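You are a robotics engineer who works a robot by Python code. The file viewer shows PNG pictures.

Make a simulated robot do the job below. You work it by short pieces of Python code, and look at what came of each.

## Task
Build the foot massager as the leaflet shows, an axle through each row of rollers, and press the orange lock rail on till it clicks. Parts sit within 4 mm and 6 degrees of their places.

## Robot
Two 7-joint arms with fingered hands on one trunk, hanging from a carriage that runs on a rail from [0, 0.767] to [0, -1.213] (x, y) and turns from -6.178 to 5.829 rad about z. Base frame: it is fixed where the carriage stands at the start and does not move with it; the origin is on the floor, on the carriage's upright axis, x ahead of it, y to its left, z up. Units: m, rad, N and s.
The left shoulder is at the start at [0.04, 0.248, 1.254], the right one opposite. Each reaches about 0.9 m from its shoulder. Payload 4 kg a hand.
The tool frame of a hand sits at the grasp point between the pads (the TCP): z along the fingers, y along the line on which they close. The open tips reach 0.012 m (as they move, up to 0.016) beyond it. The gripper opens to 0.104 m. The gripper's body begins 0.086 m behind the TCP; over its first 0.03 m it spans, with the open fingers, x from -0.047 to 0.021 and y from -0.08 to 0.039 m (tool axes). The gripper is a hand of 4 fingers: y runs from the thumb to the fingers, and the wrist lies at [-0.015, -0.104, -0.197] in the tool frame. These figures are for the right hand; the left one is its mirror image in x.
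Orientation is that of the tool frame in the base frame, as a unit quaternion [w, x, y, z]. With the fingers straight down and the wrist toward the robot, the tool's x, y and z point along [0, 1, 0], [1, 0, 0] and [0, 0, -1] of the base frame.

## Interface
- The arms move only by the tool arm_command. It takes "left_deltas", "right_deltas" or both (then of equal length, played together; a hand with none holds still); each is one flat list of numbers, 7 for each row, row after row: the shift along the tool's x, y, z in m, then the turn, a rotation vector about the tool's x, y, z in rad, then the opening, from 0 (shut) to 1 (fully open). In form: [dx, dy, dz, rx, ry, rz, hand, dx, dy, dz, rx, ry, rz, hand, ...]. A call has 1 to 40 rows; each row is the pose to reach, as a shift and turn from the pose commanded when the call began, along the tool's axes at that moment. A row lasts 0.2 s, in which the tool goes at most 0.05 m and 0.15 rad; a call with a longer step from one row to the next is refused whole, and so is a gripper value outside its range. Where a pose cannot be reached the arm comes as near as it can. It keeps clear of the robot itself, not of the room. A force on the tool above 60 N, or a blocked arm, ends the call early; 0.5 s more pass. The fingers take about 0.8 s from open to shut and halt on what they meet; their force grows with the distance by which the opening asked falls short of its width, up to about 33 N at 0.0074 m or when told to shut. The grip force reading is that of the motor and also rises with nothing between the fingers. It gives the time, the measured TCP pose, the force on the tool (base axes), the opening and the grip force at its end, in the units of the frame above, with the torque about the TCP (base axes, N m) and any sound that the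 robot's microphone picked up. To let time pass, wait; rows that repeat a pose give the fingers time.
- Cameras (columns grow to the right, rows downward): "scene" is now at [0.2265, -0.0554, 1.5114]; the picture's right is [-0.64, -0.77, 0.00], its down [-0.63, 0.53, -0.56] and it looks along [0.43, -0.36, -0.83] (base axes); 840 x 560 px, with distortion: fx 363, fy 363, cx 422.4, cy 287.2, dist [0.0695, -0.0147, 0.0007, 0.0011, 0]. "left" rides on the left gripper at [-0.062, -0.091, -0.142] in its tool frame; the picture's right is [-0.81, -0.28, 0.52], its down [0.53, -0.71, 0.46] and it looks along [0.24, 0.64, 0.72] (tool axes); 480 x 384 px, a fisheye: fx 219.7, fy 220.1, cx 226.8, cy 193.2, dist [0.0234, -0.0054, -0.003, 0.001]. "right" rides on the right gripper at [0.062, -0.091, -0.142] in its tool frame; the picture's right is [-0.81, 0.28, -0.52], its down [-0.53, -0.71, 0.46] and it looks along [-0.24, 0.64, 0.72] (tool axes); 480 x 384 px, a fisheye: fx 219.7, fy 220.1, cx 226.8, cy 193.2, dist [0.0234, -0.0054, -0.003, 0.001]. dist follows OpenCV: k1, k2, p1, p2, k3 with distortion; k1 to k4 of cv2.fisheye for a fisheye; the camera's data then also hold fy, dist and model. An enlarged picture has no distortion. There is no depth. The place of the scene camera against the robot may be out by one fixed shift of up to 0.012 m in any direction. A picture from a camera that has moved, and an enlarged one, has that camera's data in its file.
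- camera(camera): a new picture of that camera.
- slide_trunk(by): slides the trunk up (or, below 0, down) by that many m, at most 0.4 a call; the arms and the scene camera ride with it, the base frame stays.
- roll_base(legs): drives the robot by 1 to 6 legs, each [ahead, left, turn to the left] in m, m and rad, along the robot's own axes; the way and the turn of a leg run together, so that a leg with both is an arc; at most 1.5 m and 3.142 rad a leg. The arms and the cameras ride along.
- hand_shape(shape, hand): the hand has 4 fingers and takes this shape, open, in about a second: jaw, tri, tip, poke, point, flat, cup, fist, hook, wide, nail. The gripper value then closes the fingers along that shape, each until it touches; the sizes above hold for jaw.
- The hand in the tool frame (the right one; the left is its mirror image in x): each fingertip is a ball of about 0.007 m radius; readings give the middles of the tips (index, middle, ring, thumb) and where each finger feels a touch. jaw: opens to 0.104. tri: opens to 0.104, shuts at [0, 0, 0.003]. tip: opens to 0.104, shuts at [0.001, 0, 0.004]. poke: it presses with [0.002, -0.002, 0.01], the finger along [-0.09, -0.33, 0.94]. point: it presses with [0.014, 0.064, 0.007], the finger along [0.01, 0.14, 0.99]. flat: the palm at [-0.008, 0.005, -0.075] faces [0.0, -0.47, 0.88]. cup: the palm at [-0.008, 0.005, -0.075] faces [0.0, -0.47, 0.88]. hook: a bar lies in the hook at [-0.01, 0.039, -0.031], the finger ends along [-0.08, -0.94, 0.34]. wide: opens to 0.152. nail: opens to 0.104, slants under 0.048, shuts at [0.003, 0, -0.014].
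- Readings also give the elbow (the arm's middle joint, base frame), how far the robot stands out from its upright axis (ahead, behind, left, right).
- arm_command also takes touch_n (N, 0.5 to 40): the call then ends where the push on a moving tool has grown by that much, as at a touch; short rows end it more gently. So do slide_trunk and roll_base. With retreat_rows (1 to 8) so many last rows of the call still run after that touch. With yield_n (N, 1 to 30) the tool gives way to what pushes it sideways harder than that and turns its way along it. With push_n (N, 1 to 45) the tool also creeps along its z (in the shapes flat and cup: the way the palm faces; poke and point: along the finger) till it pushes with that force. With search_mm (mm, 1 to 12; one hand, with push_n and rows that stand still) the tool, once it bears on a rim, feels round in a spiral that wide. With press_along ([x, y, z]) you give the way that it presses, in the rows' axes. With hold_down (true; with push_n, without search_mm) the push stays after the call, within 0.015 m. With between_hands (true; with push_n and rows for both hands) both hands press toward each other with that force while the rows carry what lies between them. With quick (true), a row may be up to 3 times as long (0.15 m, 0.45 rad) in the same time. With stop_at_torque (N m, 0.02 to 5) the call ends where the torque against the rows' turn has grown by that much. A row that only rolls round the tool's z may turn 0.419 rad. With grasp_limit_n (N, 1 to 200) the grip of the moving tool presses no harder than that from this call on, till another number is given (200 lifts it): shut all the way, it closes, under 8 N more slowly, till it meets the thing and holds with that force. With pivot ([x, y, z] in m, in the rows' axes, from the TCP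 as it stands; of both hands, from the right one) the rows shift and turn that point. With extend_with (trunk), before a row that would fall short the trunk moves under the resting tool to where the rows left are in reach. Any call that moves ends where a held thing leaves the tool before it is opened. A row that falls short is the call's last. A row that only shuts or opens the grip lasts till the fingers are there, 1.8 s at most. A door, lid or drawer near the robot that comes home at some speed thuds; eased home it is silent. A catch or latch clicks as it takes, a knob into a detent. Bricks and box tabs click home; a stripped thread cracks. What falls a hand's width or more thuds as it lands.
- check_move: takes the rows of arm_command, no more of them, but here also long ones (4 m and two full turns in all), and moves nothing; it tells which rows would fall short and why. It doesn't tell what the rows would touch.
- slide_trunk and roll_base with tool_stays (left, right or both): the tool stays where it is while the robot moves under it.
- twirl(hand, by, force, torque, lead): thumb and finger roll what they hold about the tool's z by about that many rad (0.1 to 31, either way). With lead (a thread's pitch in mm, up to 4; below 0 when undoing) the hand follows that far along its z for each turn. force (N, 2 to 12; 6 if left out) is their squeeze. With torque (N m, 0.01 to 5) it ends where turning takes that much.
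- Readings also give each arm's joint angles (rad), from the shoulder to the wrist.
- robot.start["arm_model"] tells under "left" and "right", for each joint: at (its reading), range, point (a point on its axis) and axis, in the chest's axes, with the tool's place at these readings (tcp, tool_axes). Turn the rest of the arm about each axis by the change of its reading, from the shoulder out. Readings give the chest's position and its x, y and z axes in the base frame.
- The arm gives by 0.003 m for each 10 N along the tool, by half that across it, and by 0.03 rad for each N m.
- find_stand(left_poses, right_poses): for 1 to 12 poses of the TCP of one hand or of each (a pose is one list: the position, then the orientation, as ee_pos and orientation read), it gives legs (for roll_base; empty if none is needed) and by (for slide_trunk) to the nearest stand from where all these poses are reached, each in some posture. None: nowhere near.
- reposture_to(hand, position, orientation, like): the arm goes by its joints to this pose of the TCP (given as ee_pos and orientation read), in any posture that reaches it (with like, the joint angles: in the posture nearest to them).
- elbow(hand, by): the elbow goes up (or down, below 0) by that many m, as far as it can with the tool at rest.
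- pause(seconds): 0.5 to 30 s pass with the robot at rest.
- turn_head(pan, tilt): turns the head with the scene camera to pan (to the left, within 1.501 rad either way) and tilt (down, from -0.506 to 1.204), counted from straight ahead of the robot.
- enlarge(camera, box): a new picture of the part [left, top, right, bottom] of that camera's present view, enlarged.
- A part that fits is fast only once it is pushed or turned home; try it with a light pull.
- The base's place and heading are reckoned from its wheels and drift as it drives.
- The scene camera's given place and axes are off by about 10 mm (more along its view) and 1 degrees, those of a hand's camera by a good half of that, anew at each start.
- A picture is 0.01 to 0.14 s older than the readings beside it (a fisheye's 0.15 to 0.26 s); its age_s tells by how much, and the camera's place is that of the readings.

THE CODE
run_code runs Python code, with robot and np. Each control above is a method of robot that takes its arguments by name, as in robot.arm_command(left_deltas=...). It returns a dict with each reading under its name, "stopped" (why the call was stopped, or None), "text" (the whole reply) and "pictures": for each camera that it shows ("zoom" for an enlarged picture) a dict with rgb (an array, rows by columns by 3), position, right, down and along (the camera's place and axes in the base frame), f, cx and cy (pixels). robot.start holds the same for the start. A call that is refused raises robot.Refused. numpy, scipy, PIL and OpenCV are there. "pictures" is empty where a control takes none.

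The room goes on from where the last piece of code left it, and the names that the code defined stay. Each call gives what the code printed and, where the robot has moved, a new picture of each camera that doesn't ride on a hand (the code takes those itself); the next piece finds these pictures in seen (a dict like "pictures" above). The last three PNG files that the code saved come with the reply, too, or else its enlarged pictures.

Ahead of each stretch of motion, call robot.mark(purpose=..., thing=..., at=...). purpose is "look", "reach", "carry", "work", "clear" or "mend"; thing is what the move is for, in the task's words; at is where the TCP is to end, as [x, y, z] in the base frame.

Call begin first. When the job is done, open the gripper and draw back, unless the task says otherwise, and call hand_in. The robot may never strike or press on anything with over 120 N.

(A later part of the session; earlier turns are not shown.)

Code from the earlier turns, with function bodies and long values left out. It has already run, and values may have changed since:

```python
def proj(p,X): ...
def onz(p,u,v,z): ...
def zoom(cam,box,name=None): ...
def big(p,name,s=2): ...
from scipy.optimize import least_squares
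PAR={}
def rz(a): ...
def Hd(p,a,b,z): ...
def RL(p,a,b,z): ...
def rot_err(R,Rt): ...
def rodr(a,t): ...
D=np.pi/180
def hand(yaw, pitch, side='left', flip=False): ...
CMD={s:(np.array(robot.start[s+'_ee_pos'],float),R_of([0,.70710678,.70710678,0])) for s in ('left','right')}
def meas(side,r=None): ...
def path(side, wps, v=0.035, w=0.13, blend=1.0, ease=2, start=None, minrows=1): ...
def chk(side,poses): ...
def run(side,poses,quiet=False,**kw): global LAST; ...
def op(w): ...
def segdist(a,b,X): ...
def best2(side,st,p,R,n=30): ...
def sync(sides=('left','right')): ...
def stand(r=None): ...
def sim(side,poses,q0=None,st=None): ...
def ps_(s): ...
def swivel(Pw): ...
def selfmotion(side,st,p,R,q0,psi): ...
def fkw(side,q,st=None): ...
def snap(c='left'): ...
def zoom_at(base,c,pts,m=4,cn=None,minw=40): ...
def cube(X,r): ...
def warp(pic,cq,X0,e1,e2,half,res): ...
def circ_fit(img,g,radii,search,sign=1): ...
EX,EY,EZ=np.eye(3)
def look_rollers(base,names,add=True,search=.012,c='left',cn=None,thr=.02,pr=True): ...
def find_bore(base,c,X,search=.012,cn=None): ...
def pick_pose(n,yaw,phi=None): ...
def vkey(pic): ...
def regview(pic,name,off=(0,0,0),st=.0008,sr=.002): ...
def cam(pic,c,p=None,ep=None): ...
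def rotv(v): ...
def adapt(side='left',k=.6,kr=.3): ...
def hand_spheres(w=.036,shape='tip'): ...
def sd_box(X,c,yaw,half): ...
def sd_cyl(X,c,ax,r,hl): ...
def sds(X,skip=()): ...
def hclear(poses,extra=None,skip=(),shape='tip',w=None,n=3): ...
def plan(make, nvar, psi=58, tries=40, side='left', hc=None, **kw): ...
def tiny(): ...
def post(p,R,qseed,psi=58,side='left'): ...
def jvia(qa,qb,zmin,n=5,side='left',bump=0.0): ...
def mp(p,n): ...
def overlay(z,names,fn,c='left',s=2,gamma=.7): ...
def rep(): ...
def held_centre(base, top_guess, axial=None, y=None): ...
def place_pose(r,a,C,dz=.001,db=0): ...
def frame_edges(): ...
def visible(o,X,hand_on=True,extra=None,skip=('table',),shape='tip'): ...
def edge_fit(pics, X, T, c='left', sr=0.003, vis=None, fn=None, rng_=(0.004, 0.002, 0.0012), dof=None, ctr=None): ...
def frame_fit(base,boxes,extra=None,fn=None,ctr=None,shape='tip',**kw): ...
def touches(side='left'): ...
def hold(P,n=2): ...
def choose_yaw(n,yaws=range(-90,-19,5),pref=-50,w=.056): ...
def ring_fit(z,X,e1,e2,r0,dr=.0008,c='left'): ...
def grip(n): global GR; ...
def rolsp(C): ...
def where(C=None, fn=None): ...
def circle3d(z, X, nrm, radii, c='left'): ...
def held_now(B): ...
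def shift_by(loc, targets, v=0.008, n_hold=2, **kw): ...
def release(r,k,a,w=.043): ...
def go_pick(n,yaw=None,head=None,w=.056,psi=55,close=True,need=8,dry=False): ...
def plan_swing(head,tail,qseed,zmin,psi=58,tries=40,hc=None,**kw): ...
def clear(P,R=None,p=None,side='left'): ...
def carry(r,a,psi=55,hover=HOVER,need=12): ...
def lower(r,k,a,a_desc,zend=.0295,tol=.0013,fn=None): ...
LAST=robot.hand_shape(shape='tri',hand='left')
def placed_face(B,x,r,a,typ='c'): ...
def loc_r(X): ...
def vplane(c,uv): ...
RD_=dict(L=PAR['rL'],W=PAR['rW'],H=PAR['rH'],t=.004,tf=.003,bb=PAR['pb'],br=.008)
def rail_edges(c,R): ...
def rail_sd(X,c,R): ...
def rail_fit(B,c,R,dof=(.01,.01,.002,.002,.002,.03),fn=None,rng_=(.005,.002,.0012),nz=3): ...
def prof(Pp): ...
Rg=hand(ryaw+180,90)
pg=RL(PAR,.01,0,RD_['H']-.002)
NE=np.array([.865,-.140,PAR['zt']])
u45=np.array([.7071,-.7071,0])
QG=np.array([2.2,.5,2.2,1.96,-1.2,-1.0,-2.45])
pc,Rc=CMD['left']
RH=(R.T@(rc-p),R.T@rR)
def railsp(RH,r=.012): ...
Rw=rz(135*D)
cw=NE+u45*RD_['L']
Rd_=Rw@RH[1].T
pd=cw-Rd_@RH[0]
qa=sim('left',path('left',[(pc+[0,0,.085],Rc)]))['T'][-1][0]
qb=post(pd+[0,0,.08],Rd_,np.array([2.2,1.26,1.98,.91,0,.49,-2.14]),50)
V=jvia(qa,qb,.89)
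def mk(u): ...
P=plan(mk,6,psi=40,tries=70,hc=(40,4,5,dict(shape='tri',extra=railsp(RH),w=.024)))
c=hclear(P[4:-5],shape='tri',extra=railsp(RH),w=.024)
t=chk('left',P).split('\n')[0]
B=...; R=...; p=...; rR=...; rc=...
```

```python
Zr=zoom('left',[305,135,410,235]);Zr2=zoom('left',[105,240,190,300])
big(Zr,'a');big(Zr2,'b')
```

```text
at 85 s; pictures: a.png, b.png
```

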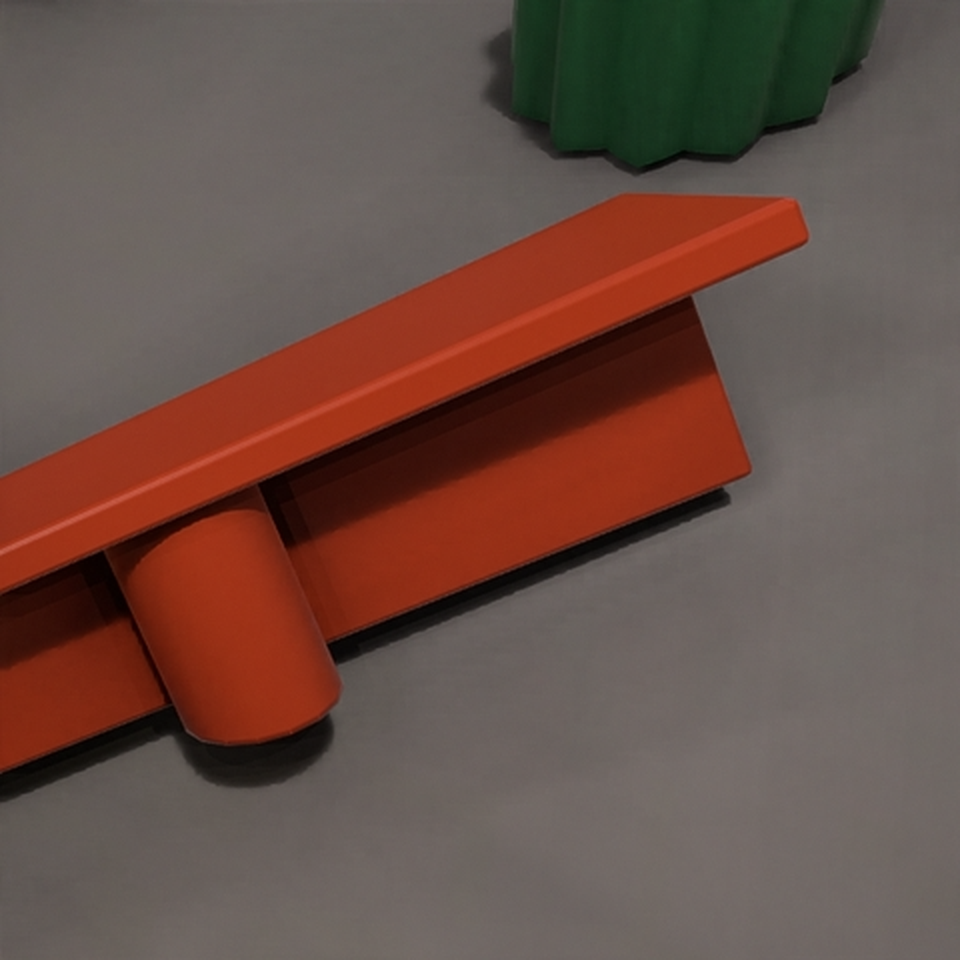

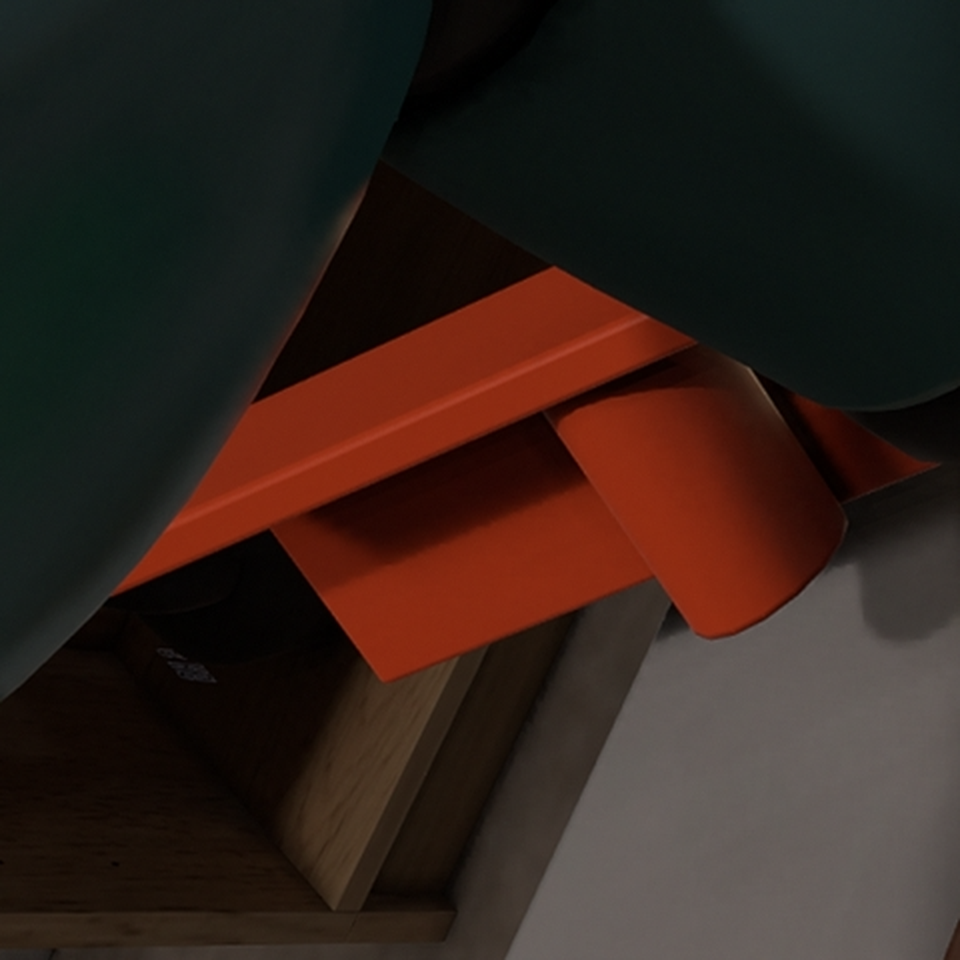

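```python
def rail_pnp(ob,c0,R0,fit_tf=False):
    def f(x):
        L,W,H,t=[RD_[k] for k in 'LWHt'];tf=RD_['tf']+x[6];R=rotv(x[3:6])@R0;c=c0+x[:3];r=[]
        for z,(s,k),uv in ob:
            b,zz={'tw':(-W,H),'to':(W,H),'fl':(W,H-tf),'wi':(-W+t,0),'wo':(-W,0)}[k];r+=list(proj(cam(z,'left'),c+R@[s*L,b,zz])[0]-(np.array(uv)-.5)/2)
        return np.r_[r,x[6]/(.003 if fit_tf else 1e-5)]
    r=least_squares(f,np.zeros(7),x_scale=[.001]*3+[.01]*3+[.001]);print(r.fun.round(1),r.x[6]);return c0+r.x[:3],rotv(r.x[3:6])@R0,r.x[6]
rc,rR,dtf=rail_pnp([(Zr,(-1,'tw'),(625,193)),(Zr,(-1,'to'),(798,198)),(Zr,(-1,'fl'),(809,241)),(Zr,(-1,'wi'),(751,473)),(Zr2,(1,'wi'),(384,683))],rc,rR,True)
RD_['tf']+=round(dtf,4);print(RD_)
rc,rR=rail_fit(B,rc,rR,dof=(.002,.002,.002,.03,.03,.03),rng_=(.002,.0012),fn='a')
print(rc,rR.round(3),'roll',np.degrees(np.arcsin(rR[2,1])),'pitch',np.degrees(np.arcsin(rR[2,0])))
print('lowest corners',[round((rc+rR@[s*RD_['L'],-RD_['W'],0])[2]-PAR['zt'],4) for s in(-1,1)])
p,R=meas('left');RH=(R.T@(rc-p),R.T@rR);print(LAST['left_fingertips'])
for t in touches()+[np.array(x) for x in LAST['left_fingertips']]: print((RH[1].T@(t-RH[0])*1000).round(1))
```

```text
[-1.2  0.2 -0.2 -0.3  1.5 -0.5 -0.6  0.9  0.2 -0.1  0.4] 0.0012174685683045156
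{'L': 0.13377535091986786, 'W': 0.011852462547437192, 'H': 0.033442261890076326, 't': 0.0042, 'tf': np.float64(0.0042), 'bb': 0.07807120942618886, 'br': 0.0082}
rail shift [ 0.3 -0.2 -0.5] turn [ 0.23 -0.48 -0.04] sd [0.4 0.5 0.6] 140 0.12
[ 0.94408576 -0.24576822  0.77126084] [[-0.634 -0.572  0.52 ]
 [ 0.771 -0.521  0.367]
 [ 0.061  0.634  0.771]] roll 39.31257055103368 pitch 3.481685666379143
lowest corners [np.float64(0.0048), np.float64(0.0211)]
[[-0.009, 0.0076, 0.0025], [0.0088, 0.0109, 0.0017], [0.0258, -0.0039, -0.0652], [-0.0006, -0.0079, 0.0004]]
[  0.4 -12.3  28.7]
[ 20.1 -12.8  26.2]
[ 8.3 -0.5 20.8]
[  1.2 -15.7  26. ]
[ 19.3 -17.   26.7]
[38.7 37.4 67.2]
[ 8.1 -2.  17. ]
at 85 s; pictures: a.png
```

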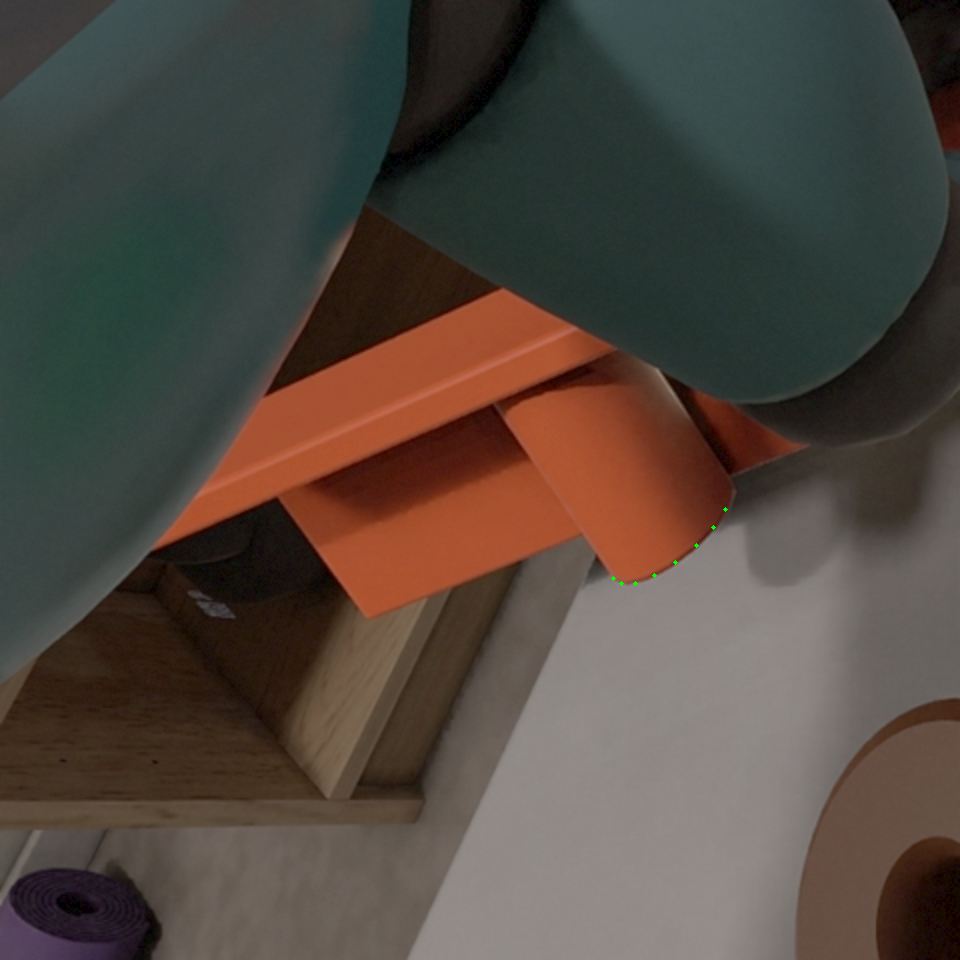

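```python
LAST=robot.pause(seconds=1.0);print([l for l in LAST['text'].split('\n') if 'force' in l and l.startswith('left') or 'width' in l])
B=snap();rc2,rR2=rail_fit(B,rc,rR,dof=(.002,.002,.002,.03,.03,.03),rng_=(.002,.0012))
o=look_rollers(B,['b3','g5','g4','g3','c2','g2','c1','g1','b_far1','b_far2'],add=False,search=.006)
def rail_pose(ne,yaw,roll=0,tilt=0):
    # ne: point on the table under the near end's centre line; yaw: where the rail points; rolled about the wall's outer foot
    R0=rz((yaw+180)*D);R=R0@rodr(EY,-tilt*D)@rodr(EX,roll*D);foot=np.array([*ne,PAR['zt']])+R0@[0,-RD_['W'],0]
    return foot-R@[RD_['L'],-RD_['W'],0],R
for ne,yaw in (((.865,-.14),-45),((.885,-.137),-50),((.9,-.135),-55)):
  for roll in (5,10):
    cw,Rw=rail_pose(ne,yaw,roll);Rh=Rw@RH[1].T;ph=cw-Rh@RH[0]
    print(ne,yaw,roll,hclear([(ph,Rh,0)],shape='tri',w=.012,n=4),hclear([(ph+[0,0,.006],Rh,0)],shape='tri',w=.045,n=3),hclear([(ph,Rh,0)],shape='tri',w=.012,extra=railsp(RH),skip=('table',),n=1))
c=cam(B,'left');print('edge',[onz(c,u/2,v/2,PAR['zt']).round(4) for u,v in ((247,767),(300,620),(440,330),(530,140))]);print('leaflet foot',[onz(c,u/2,v/2,PAR['zt']).round(4) for u,v in ((808,712),(866,300),(808,60))])
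tiny()
```

```text
['left_wrist_force: [-0.1, 0.7, -0.7]', 'left_mean force: [-0.08, -0.22, -0.97]', 'left_width: 0.0125', 'left_finger_force: 19.6', 'right_width: 0.1018']
rail shift [0.1 1.3 0.9] turn [ 0.71 -0.06  0.05] sd [0.5 0.6 0.7] 99 0.41
b3 [ 0.7 -0.1] 0.06 6.5 ok | g5 [ 0.8 -0.2] 0.056 6.5 ok | g4 [ 2.5 -0.5] 0.058 6.8 ok | g3 [3.5 0.4] 0.053 6.8 ok | c2 [ 4.1 -0.7] 0.054 6.8 ok | g2 [4.6 0.2] 0.049 6.8 ok | c1 [5.9 0.8] 0.042 6.8 ok | g1 [ 5.9 -0.5] 0.057 6.8 ok | b_far1 [5.8 1.6] 0.027 6.2 ok | b_far2 [5.5 1.4] 0.04 6.5 ok | 
(0.865, -0.14) -45 5 [(4, 'table', 0, 4), (16, 'b3', 0, 6), (17, 'g5', 0, 7), (29, 'leaflet', 0, 13)] [(0, 'table', 0, 4), (13, 'g5', 0, 6), (14, 'b3', 0, 6)] [(16, 'b3', 0, 6)]
(0.865, -0.14) -45 10 [(4, 'table', 0, 4), (19, 'b3', 0, 6), (23, 'g5', 0, 6), (41, 'leaflet', 0, 13)] [(2, 'table', 0, 4), (17, 'b3', 0, 6), (18, 'g5', 0, 6)] [(19, 'b3', 0, 6)]
(0.885, -0.137) -50 5 [(4, 'table', 0, 4), (17, 'g5', 0, 7), (22, 'b3', 0, 10), (30, 'leaflet', 0, 13)] [(0, 'table', 0, 4), (14, 'g5', 0, 6), (23, 'b3', 0, 6)] [(16, 'g4', 0, 28)]
(0.885, -0.137) -50 10 [(4, 'table', 0, 4), (24, 'g5', 0, 7), (28, 'b3', 0, 6), (42, 'leaflet', 0, 13)] [(2, 'table', 0, 4), (19, 'g5', 0, 6), (26, 'b3', 0, 6)] [(14, 'g4', 0, 28)]
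(0.9, -0.135) -55 5 [(4, 'table', 0, 4), (17, 'g5', 0, 7), (21, 'b3', 0, 10), (34, 'leaflet', 0, 13)] [(0, 'table', 0, 4), (14, 'g5', 0, 6), (27, 'b3', 0, 6)] [(17, 'g5', 0, 7)]
(0.9, -0.135) -55 10 [(4, 'table', 0, 4), (25, 'g5', 0, 7), (29, 'b3', 0, 10), (44, 'leaflet', 0, 13)] [(2, 'table', 0, 4), (19, 'g5', 0, 6), (30, 'b3', 0, 6)] [(19, 'g4', 0, 28)]
edge [array([ 0.7321, -0.1495,  0.7508]), array([ 0.8464, -0.1442,  0.7508]), array([ 1.0382, -0.152 ,  0.7508]), array([ 1.2291, -0.1497,  0.7508])]
leaflet foot [array([ 0.9099, -0.3821,  0.7508]), array([ 1.0768, -0.3811,  0.7508]), array([ 1.324 , -0.3826,  0.7508])]
at 86 s; pictures: scene, t.png
```

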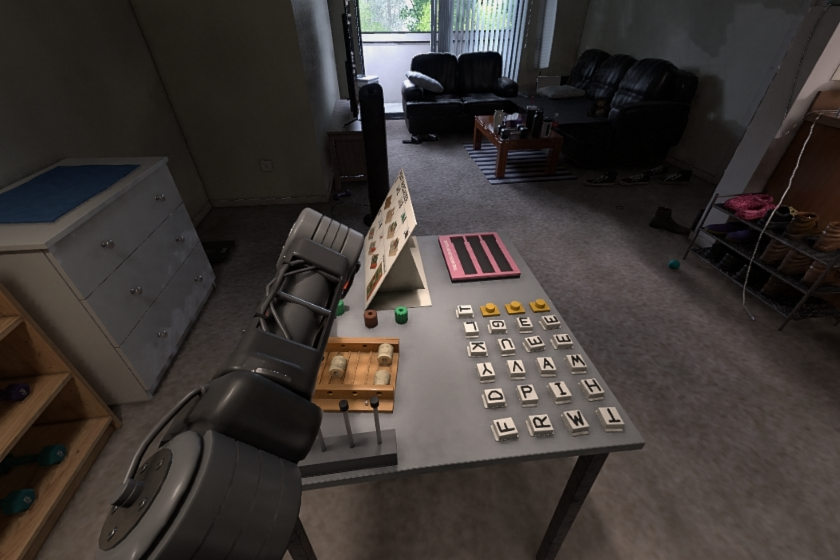

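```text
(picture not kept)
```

```python
rc2,rR2=rail_fit(B,rc2,rR2,dof=(.002,.002,.002,.05,.03,.03),rng_=(.003,.002,.0012));p,R=meas('left');RH=(R.T@(rc2-p),R.T@rR2);print('roll',np.degrees(np.arcsin(rR2[2,1])))
cw,Rw=rail_pose((.885,-.137),-50,8);Rh=Rw@RH[1].T;ph=cw-Rh@RH[0];pc,Rc=CMD['left']
P=path('left',[(ph+[0,0,.014],Rh),(ph+[0,0,.005],Rh,None,.4)],v=.015,w=.09)
s=sim('left',P);print(ps_(s),hclear(P,shape='tri',w=.012,extra=railsp(RH)),chk('left',P).split('\n')[0])
robot.mark(purpose='mend',thing='orange lock rail, rolled in the grip: stand it upright',at=ph.tolist())
run('left',hold(P,2));adapt(k=.5,kr=.5)
B=snap();big(B,'a');p,R=meas('left');rc,rR=rail_fit(B,p+R@RH[0],R@RH[1],dof=(.003,.003,.003,.1,.1,.05),rng_=(.004,.002,.0012))
print('roll',np.degrees(np.arcsin(rR[2,1])),'lowest corners',[round((rc+rR@[s*RD_['L'],-RD_['W'],0])[2]-PAR['zt'],4) for s in(-1,1)],LAST['left_fingertips'])
```

```text
rail shift [-0.3 -0.6 -0. ] turn [-1.28 -0.74  1.28] sd [0.5 0.5 0.6] 136 0.1
roll 39.11672685064895
{'e': np.float64(0.0001), 'm': 0.36, 'c': 0.068, 'q': array([ 1.18,  0.88,  2.21,  1.07,  0.03,  0.2 , -1.36]), 'el': array([ 0.52, -0.47,  1.03]), 'dq': 0.18} [(6, 'table', 8, 27), (15, 'g4', 8, 28), (24, 'g5', 8, 6)] every row is in reach
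t88.4 stop=None pos=[ 0.974  -0.226   0.7769] err=[-0.2 -0.4 -0.9] rerr=[ 0.1 -0.1  0.2] F=[0.2, 0.1, -1.2] w=0.0119 g=20.4 q=[1.171, 0.874, 2.206, 1.066, 0.038, 0.204, -1.36] el=[0.5159, -0.463, 1.0291] chest=[-0.0005, -0.273, 1.1196]
    ['left_touch: [[-0.0081, 0.0069, -0.0019], [0.0098, 0.0064, -0.0011], -, [-0.0006, -0.0076, -0.0035]]', "left joints allow a turn about the tool's z of: [2.269, -0.873]"]
rail shift [ 1.8 -1.2 -0.4] turn [-0.31 -0.96  0.74] sd [0.5 0.6 0.3] 146 0.07
roll 7.3579847467222805 lowest corners [np.float64(0.0058), np.float64(0.0019)] [[-0.0083, 0.0082, 0.0028], [0.0081, 0.0095, 0.0015], [0.0258, -0.0039, -0.0652], [-0.0016, -0.0093, 0.0002]]
at 88 s; pictures: scene, a.png
```

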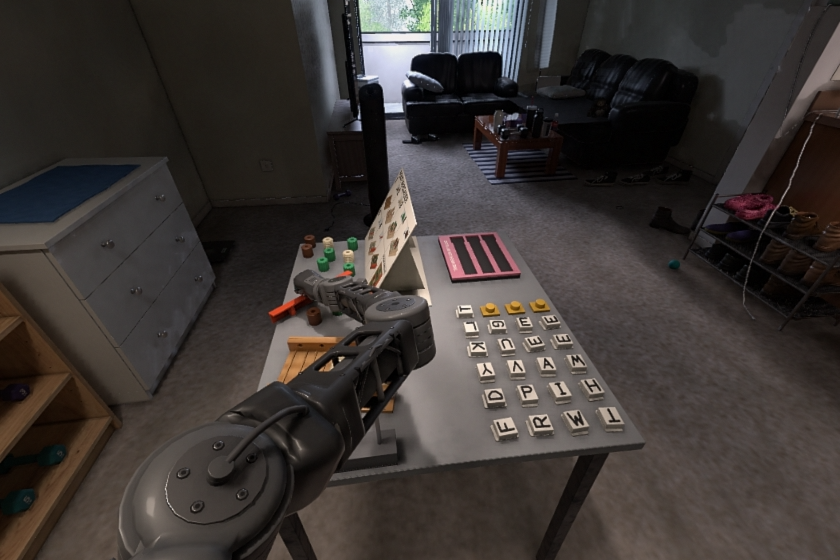

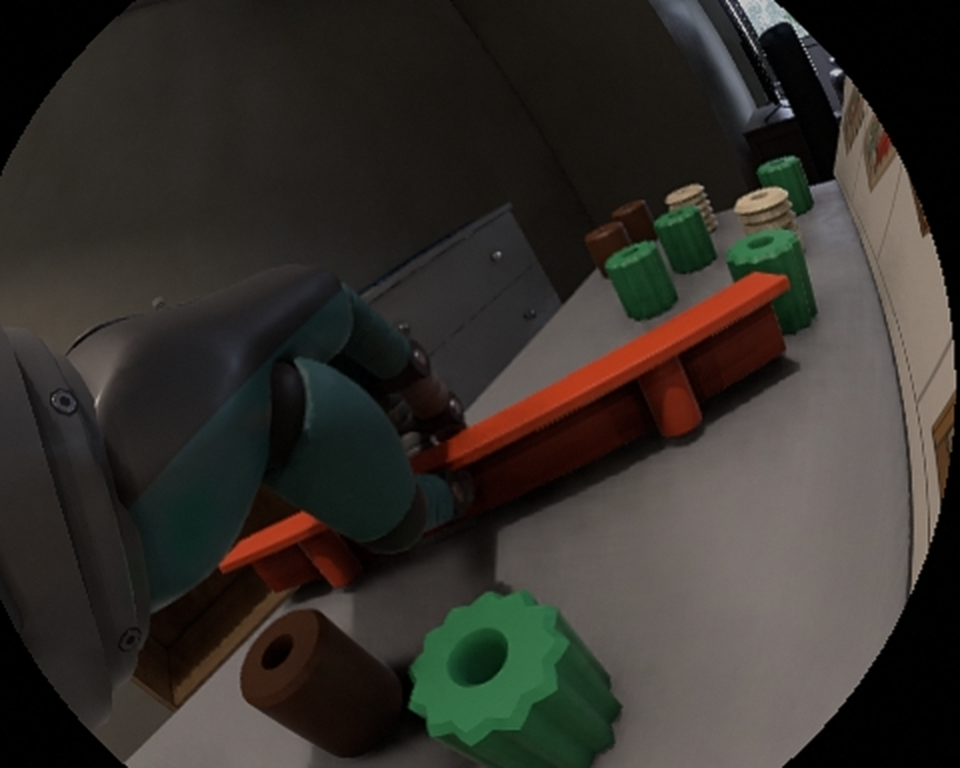

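```python
pc,Rc=CMD['left'];side_=-Rc[:,1]*[1,1,0];side_/=np.linalg.norm(side_);p1=pc-[0,0,.003]
ps=[(pc-[0,0,.0015],Rc,0),(p1,Rc,0),(p1,Rc,0)]
run('left',ps)
ps=[(p1+[0,0,.53*(w-.012)/2]+side_*s,Rc,op(w)) for w,s in ((.020,0),(.028,0),(.036,.001),(.044,.003),(.048,.007),(.048,.011),(.048,.012))]
print(hclear(ps,shape='tri'))
robot.mark(purpose='clear',thing='orange lock rail',at=ps[-1][0].tolist())
run('left',ps)
B=snap();big(B,'a');c0,R0_=rail_pose((.885,-.137),-50,0);rc,rR=rail_fit(B,c0,R0_,dof=(.005,.005,.002,.02,.005,.05));p,R=meas('left')
print(rc,rR.round(3));print([(rR.T@(p+R@np.array(t)-rc)*1000).round(1) for t in LAST['left_fingertips']])
```

```text
t89.3 stop=None pos=[ 0.9747 -0.2256  0.7741] err=[ 0.6  0.2 -0.3] rerr=[ 0.  -0.   0.1] F=[-0.5, 0.4, -0.3] w=0.0119 g=20.2 q=[1.159, 0.876, 2.213, 1.054, 0.038, 0.209, -1.356] el=[0.5215, -0.4639, 1.0262] chest=[-0.0005, -0.2731, 1.1196]
    ['left_touch: [[-0.0087, 0.007, -0.0015], [0.009, 0.0053, -0.0009], -, [-0.0009, -0.0071, -0.0044]]', "left joints allow a turn about the tool's z of: [2.269, -0.698]"]
[(5, 'table', 0, 4), (9, 'g5', 6, 6), (23, 'b3', 6, 6)]
t91.0 stop=None pos=[ 0.9665 -0.2336  0.7825] err=[ 0.8  0.8 -1.4] rerr=[ 0.  -0.   0.1] F=[0.0, 0.0, 0.1] w=0.0479 g=0.0 q=[1.22, 0.838, 2.171, 1.131, 0.035, 0.187, -1.363] el=[0.5141, -0.477, 1.0363] chest=[-0.0005, -0.2731, 1.1196]
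    ["left joints allow a turn about the tool's z of: [2.443, -0.873]"]
rail shift [-1.9 -0.8  0. ] turn [-0.05  0.01 -0.36] sd [1.  0.9 0.7] 102 0.38
[ 0.96905196 -0.24023579  0.75082415] [[-0.638 -0.77   0.   ]
 [ 0.77  -0.638  0.001]
 [-0.001  0.001  1.   ]]
[array([  0.9, -31.3,  44.9]), array([ 17.9, -30.6,  43.7]), array([32.6, 34.2, 73.9]), array([ 3.4, 23.6, 13.3])]
at 91 s; pictures: scene, a.png
```

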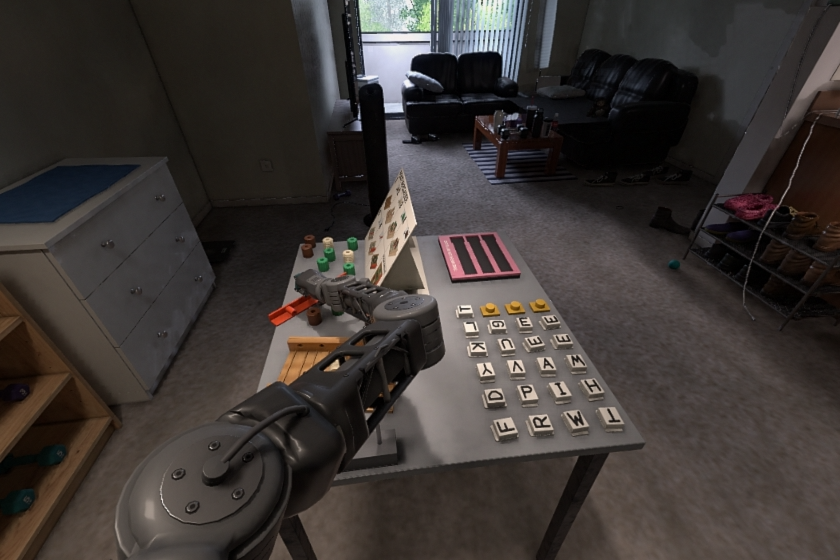

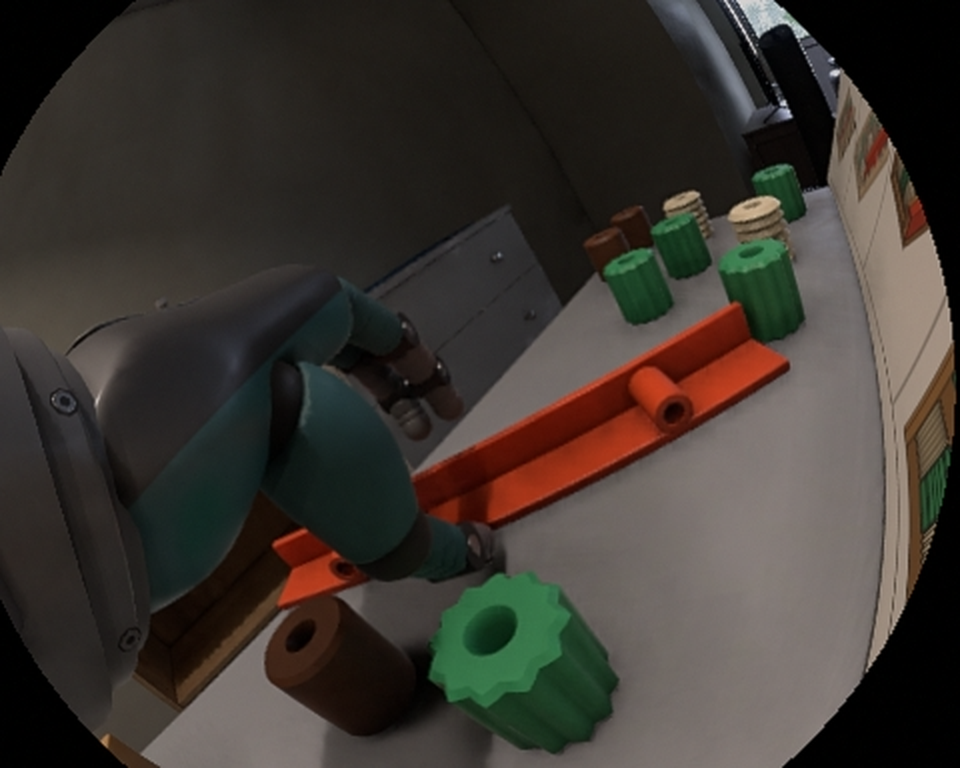

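```python
Zr=zoom('left',[305,135,410,235]);Zr2=zoom('left',[125,255,190,315]);big(Zr,'a');big(Zr2,'b')
```

```text
at 91 s; pictures: a.png, b.png
```

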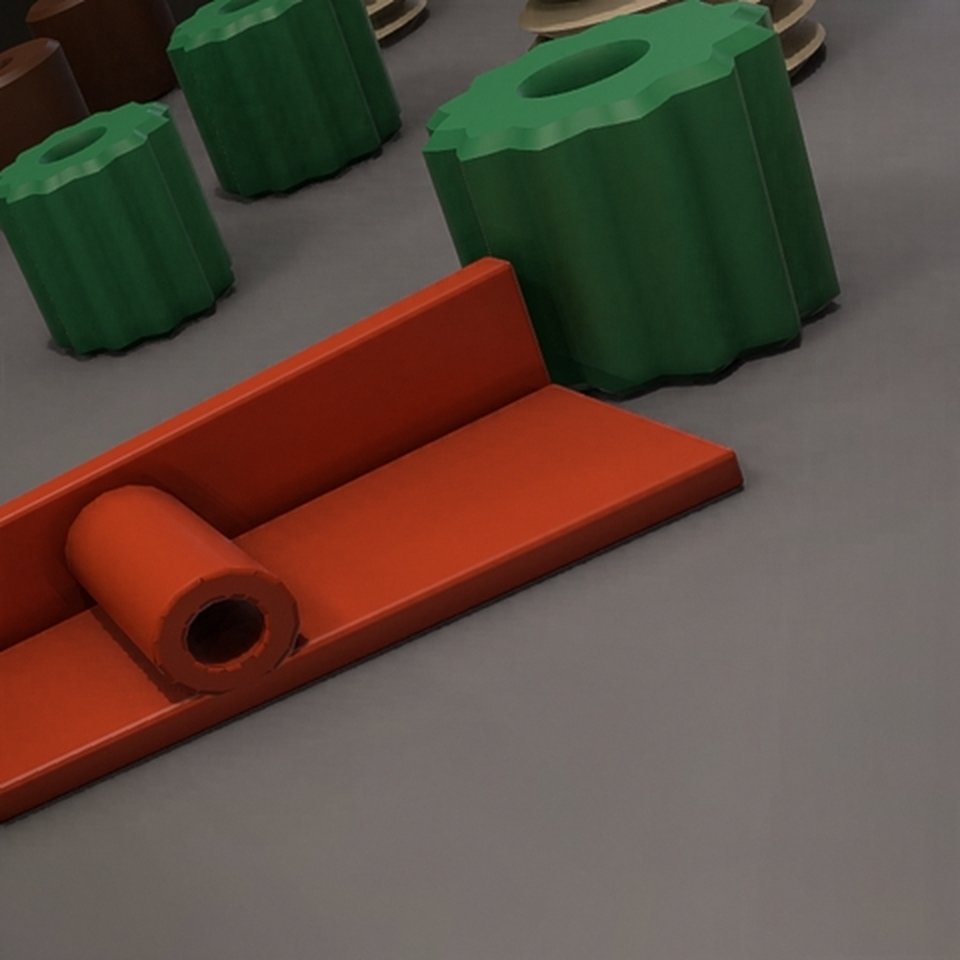

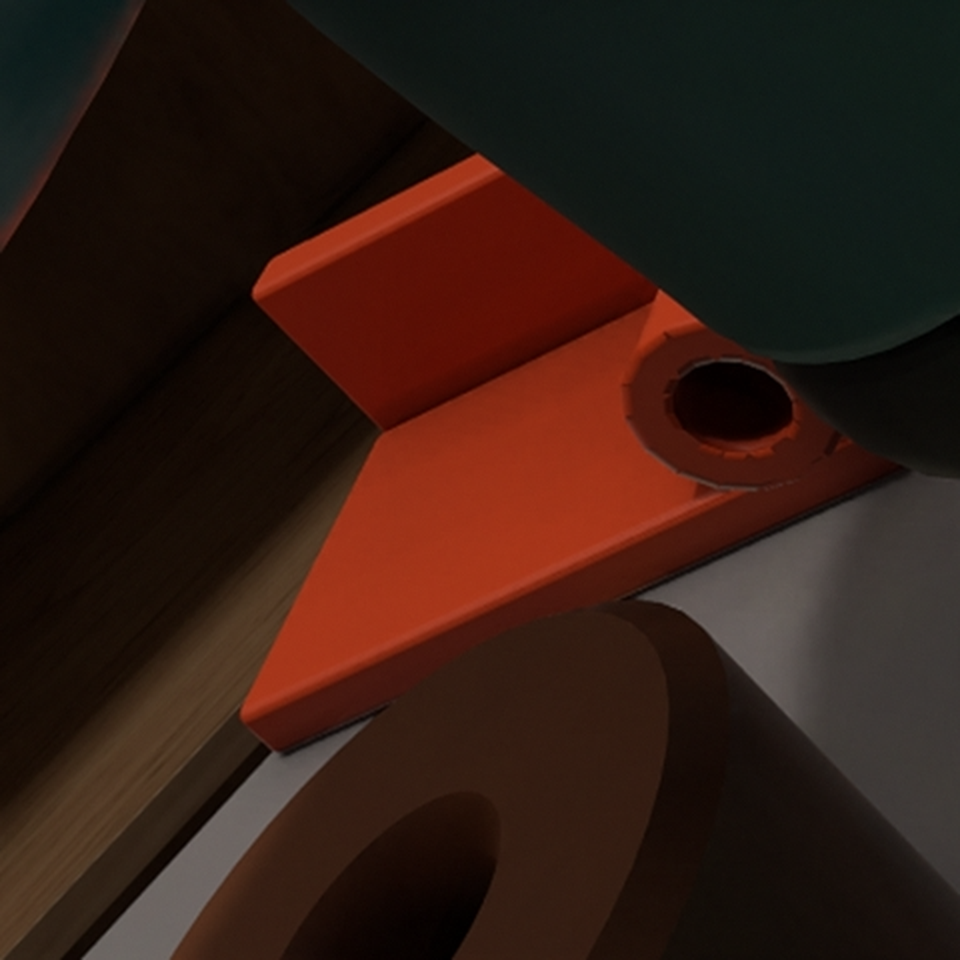

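```python
c0,R0_=rail_pose((.885,-.137),-50,90)
rc,rR,_=rail_pnp([(Zr,(-1,'to'),(492,256)),(Zr,(-1,'fl'),(512,264)),(Zr,(-1,'wi'),(735,451)),(Zr,(-1,'wo'),(746,486)),(Zr2,(1,'to'),(272,256)),(Zr2,(1,'fl'),(250,295)),(Zr2,(1,'wi'),(238,713)),(Zr2,(1,'wo'),(280,754))],c0,R0_)
rc,rR=rail_fit(B,rc,rR,dof=(.002,.002,.002,.03,.03,.03),rng_=(.002,.0012))
L_,W_,H_=RD_['L'],RD_['W'],RD_['H']
for s in(1,-1): print([(rc+rR@[s*L_,-W_,z]).round(4) for z in(0,H_)])
print('yaw',np.degrees(np.arctan2(-rR[1,0],-rR[0,0])))
o=look_rollers(B,['b3','g5','g4','g3'],add=False,search=.008);print(rail_sd(np.array([[*o['g4'][:2],z] for z in (.755,.765,.772)]),rc,rR)-.018)
c2=cam(Zr2,'left');print('edge',onz(c2,80/2,960/2,PAR['zt']),onz(c2,270/2,752/2,PAR['zt']));tiny()
```

```text
[-2.1  0.3 -1.3 -1.2  1.5  1.7  0.5 -0.4  0.3 -0.9  0.7 -3.4  1.9  3.8
 -2.2 -0.2  0.2] 2.0039154939651104e-06
rail shift [-0.5 -0.1  0.1] turn [-0.38  0.17 -0.13] sd [0.5 0.4 0.4] 165 0.14
[array([ 0.876 , -0.1477,  0.7529]), array([ 0.9005, -0.125 ,  0.7522])]
[array([ 1.0577, -0.3441,  0.7534]), array([ 1.0822, -0.3214,  0.7526])]
yaw -47.219028183196066
b3 [-1.5  1.8] 0.059 6.8 ok | g5 [-0.7  0.6] 0.056 6.8 ok | g4 [ 5.6 -0.1] 0.052 6.8 ok | g3 [7.4 2.7] 0.042 6.8 ok | 
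[0.00564564 0.00556934 0.00551711]
edge [ 0.85758804 -0.14233292  0.75080479] [ 0.8756035  -0.14202271  0.75080479]
at 91 s; pictures: t.png
```

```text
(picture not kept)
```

```python
rc[2]=PAR['zt']+W_;yawr=np.degrees(np.arctan2(-rR[1,0],-rR[0,0]));rR=rz((yawr+180)*D)@rodr(EX,np.pi/2);ur=-rR[:,0]
pf=rc+rR@[.02,0,H_-.0021];pf[2]=PAR['zt']+.0205;Rv=hand(yawr,90);pc,Rc=CMD['left']
P=path('left',[(pc+[0,0,.02]+.006*Rv[:,1],rotv(.3*rot_err(Rc,Rv))@Rc,op(.045)),(pf+[0,0,.03],Rv,op(.03)),(pf,Rv,op(.03),.5)],v=.02,w=.1,blend=.8)
def railclear(P,c,R,shape='tri',w=None):
    out=[]
    for i,(p,Rh,o) in enumerate(P):
        S=hand_spheres(w or max(o*.104,.01),shape);d=rail_sd(p+S[:,:3]@Rh.T,c,R)-S[:,3];out.append((round(float(d.min())*1000),i,int(d.argmin())))
    return min(out)
print(ps_(sim('left',P)),hclear(P,shape='tri'),railclear(P,rc,rR),chk('left',P).split('\n')[0])
robot.mark(purpose='mend',thing='orange lock rail, tipped onto its back: slide its end over the edge',at=pf.tolist())
run('left',hold(P,1));adapt(k=.5,kr=.5);pc,Rc=CMD['left']
run('left',[(pc,Rc,0.0)],grasp_limit_n=8)
P=path('left',[(pc-.032*ur+[0,0,.0005],Rc,0)],v=.01);run('left',hold(P,1));pc,Rc=CMD['left']
run('left',[(pc,Rc,op(.03))]);rc=rc-.032*ur
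B=snap();big(B,'a');rc,rR=rail_fit(B,rc,rR,dof=(.004,.004,.002,.01,.01,.03));print(rc,rR.round(3))
```

```text
{'e': np.float64(0.0001), 'm': 0.4, 'c': 0.089, 'q': array([ 2.3 ,  1.43,  2.03,  0.67, -0.19,  0.57, -2.13]), 'el': array([ 0.58, -0.32,  1.12]), 'dq': 0.22} [(7, 'table', 9, 4), (16, 'g5', 0, 6), (28, 'b3', 0, 6)] (3, 9, 4) every row is in reach
t93.4 stop=None pos=[ 0.9763 -0.2096  0.7708] err=[-0.1  0.1 -0.5] rerr=[ 0.   0.  -0.2] F=[-0.2, -0.3, -0.7] w=0.031 g=0.0 q=[2.272, 1.431, 2.054, 0.67, -0.176, 0.564, -2.138] el=[0.5749, -0.3205, 1.1213] chest=[-0.0005, -0.2731, 1.1196]
    ["left joints allow a turn about the tool's z of: [0.175, -0.175]"]
t95.1 stop=None pos=[ 0.976  -0.2098  0.7706] err=[-0.4 -0.1 -0.5] rerr=[-0.1  0.  -0.1] F=[-0.2, 0.4, 0.0] w=0.0015 g=7.8 q=[2.272, 1.429, 2.054, 0.672, -0.175, 0.564, -2.138] el=[0.5748, -0.321, 1.1216] chest=[-0.0006, -0.2731, 1.1196]
    ['left_touch: [[-0.0089, -0.0002, 0.0034], [0.0089, -0.0001, 0.0034], -, [0.0002, -0.0053, 0.0023]]', "left joints allow a turn about the tool's z of: [0.175, -0.175]"]
t96.7 stop=None pos=[ 0.9542 -0.1859  0.7715] err=[-0.4  0.3 -0.1] rerr=[ 0.   0.  -0.1] F=[-0.5, 0.9, 0.0] w=0.0007 g=8.1 q=[2.368, 1.353, 1.848, 0.864, 0.024, 0.443, -2.262] el=[0.573, -0.3273, 1.1404] chest=[-0.0005, -0.2731, 1.1196]
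    ['left_touch: [[-0.0092, -0.0011, 0.0036], [0.0089, 0.0, 0.0039], -, [0.0006, -0.0065, 0.0035]]', "left joints allow a turn about the tool's z of: [0.349, -0.349]"]
t98.1 stop=None pos=[ 0.9543 -0.1858  0.7717] err=[-0.3  0.4  0.1] rerr=[ 0.   0.  -0.1] F=[0.0, 0.1, -0.6] w=0.0302 g=0.1 q=[2.368, 1.353, 1.847, 0.864, 0.024, 0.445, -2.262] el=[0.573, -0.3273, 1.1404] chest=[-0.0005, -0.273, 1.1196]
    ["left joints allow a turn about the tool's z of: [0.349, -0.349]"]
rail shift [-0.9 -1.4  0.3] turn [ 0.21 -0.02 -0.62] sd [0.3 0.4 0.4] 210 0.12
[ 0.94434275 -0.22366329  0.76297019] [[-0.671 -0.     0.741]
 [ 0.741 -0.004  0.671]
 [ 0.002  1.     0.003]]
at 98 s; pictures: scene, a.png
```

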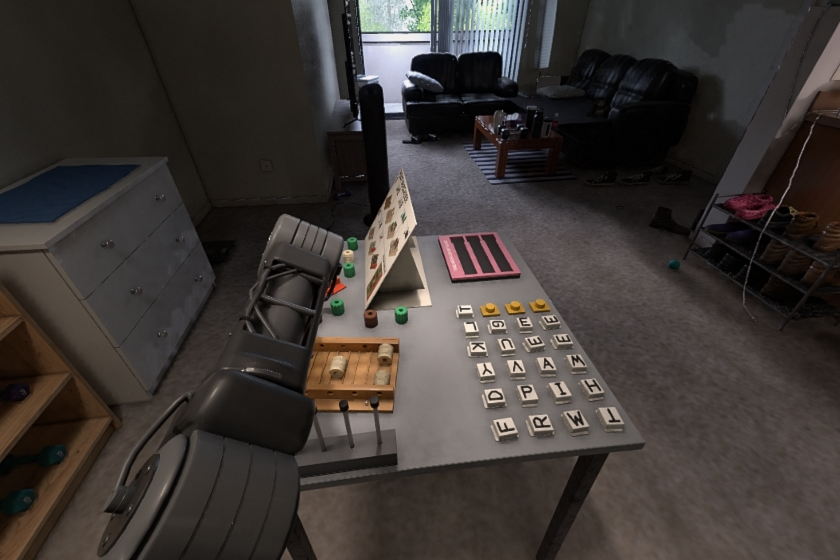

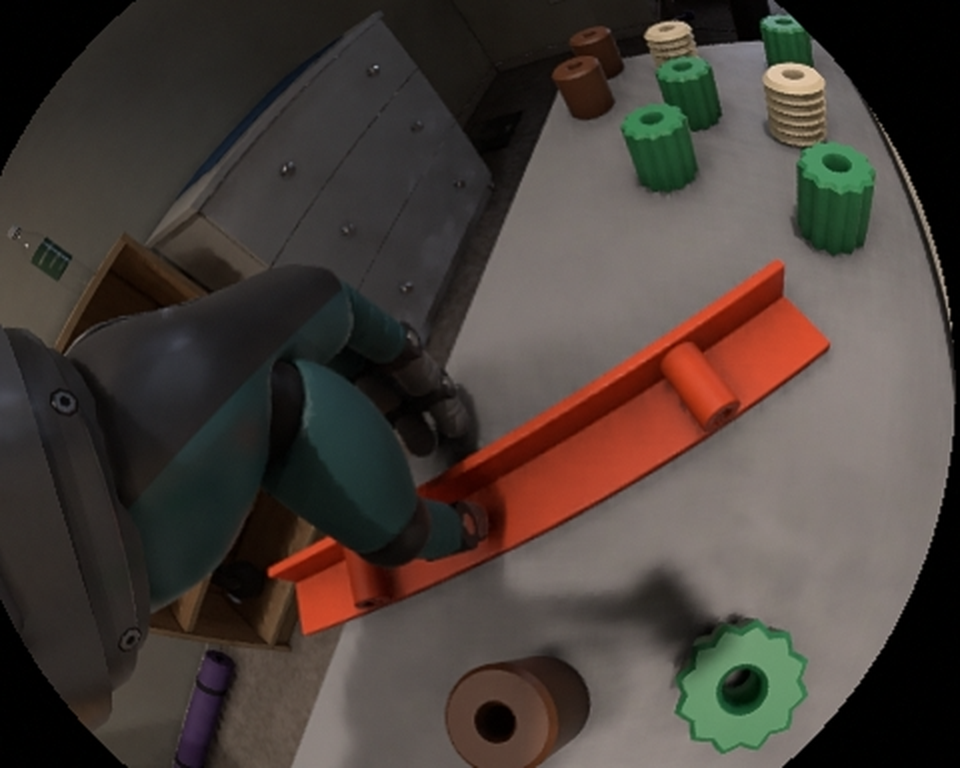

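```python
o=look_rollers(B,['b3','g5','g4','g3','c2','g2'],add=False,search=.008)
PHG=10
def end_grip(phg=PHG,d=.011,zr=.018):
    # tool pose in the rail's frame for the pinch of the wall at the +a end
    z=np.array([-np.cos(phg*D),0,-np.sin(phg*D)]);y=np.array([0,-1.,0]);R=np.stack([np.cross(y,z),y,z],1)
    return np.array([L_-d,-W_+.0021,zr])-R@np.array([0,-.0027,.003]),R
pe,Re=end_grip();RHE=(-Re.T@pe,Re.T)
HOOK=np.array([.0241,.0104])
def rail_at(xy,th,tau,h,gap=(0,0)):
    R0=rz((180-th)*D);R=R0@rodr(EY,-tau*D);Bb=np.array([xy[0],xy[1],PAR['zt']+h])-R0@np.array([HOOK[0]+gap[0],HOOK[1]+gap[1],0])
    return Bb-R@np.array([-RD_['bb'],0,0]),R
def tool_at(xy,th,tau,h,gap=(0,0)):
    c,R=rail_at(xy,th,tau,h,gap);Rh=R@RHE[1].T;return c-Rh@RHE[0],Rh
WR=np.array([.015,-.104,-.197])
AXT_=np.array([Hd(PAR,0,(3-i)*PAR['hP'],PAR['aH']) for i in range(1,6)])
for ys,zs in ((-.10,.97),(-.10,1.02),(-.14,1.02),(-.16,1.05),(-.22,1.07)):
    sh=np.array([.2505,ys,zs]);out=[]
    for n in ('b_far1','b_far2','c1','g1','g2','c2'):
        best=(9,)
        for th in range(15,50,2):
            for tau in (6,9,12):
                p,R=tool_at((PAR[n+'_x'],PAR[n+'_y']),th,tau,.017,(.003,.002));w=p+R@WR;d=np.linalg.norm(w-sh)
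                if d<best[0]:best=(d,th,tau,segdist(sh,w,AXT_)-.06)
        out.append(f'{n}: {(.674-best[0])*1000:.0f} th{best[1]} tau{best[2]} ax{best[3]*1000:.0f}')
    print(ys,zs,' | '.join(out))
tiny()
```

```text
b3 [0.8 0. ] 0.06 6.5 ok | g5 [0.6 0. ] 0.059 6.5 ok | g4 [ 2.1 -0.4] 0.057 6.5 ok | g3 [2.4 0. ] 0.053 6.5 ok | c2 [ 2.9 -0.6] 0.053 6.8 ok | g2 [ 3.  -0.1] 0.055 6.5 ok | 
-0.1 0.97 b_far1: -15 th17 tau6 ax34 | b_far2: 47 th17 tau6 ax32 | c1: 1 th21 tau6 ax18 | g1: -4 th25 tau6 ax-4 | g2: 72 th21 tau6 ax9 | c2: 80 th25 tau6 ax-8
-0.1 1.02 b_far1: -26 th17 tau9 ax45 | b_far2: 36 th17 tau9 ax41 | c1: -10 th21 tau9 ax30 | g1: -15 th25 tau9 ax11 | g2: 61 th21 tau9 ax19 | c2: 69 th25 tau9 ax3
-0.14 1.02 b_far1: -23 th15 tau9 ax19 | b_far2: 39 th15 tau9 ax16 | c1: -5 th19 tau9 ax7 | g1: -6 th23 tau9 ax-7 | g2: 66 th19 tau9 ax-3 | c2: 77 th23 tau9 ax-16
-0.16 1.05 b_far1: -30 th15 tau9 ax24 | b_far2: 31 th15 tau12 ax25 | c1: -10 th17 tau9 ax12 | g1: -10 th23 tau9 ax6 | g2: 61 th19 tau12 ax11 | c2: 73 th23 tau12 ax5
-0.22 1.07 b_far1: -37 th15 tau12 ax29 | b_far2: 24 th15 tau12 ax23 | c1: -12 th15 tau12 ax27 | g1: -7 th19 tau12 ax26 | g2: 60 th15 tau12 ax19 | c2: 75 th19 tau12 ax16
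at 98 s; pictures: t.png
```

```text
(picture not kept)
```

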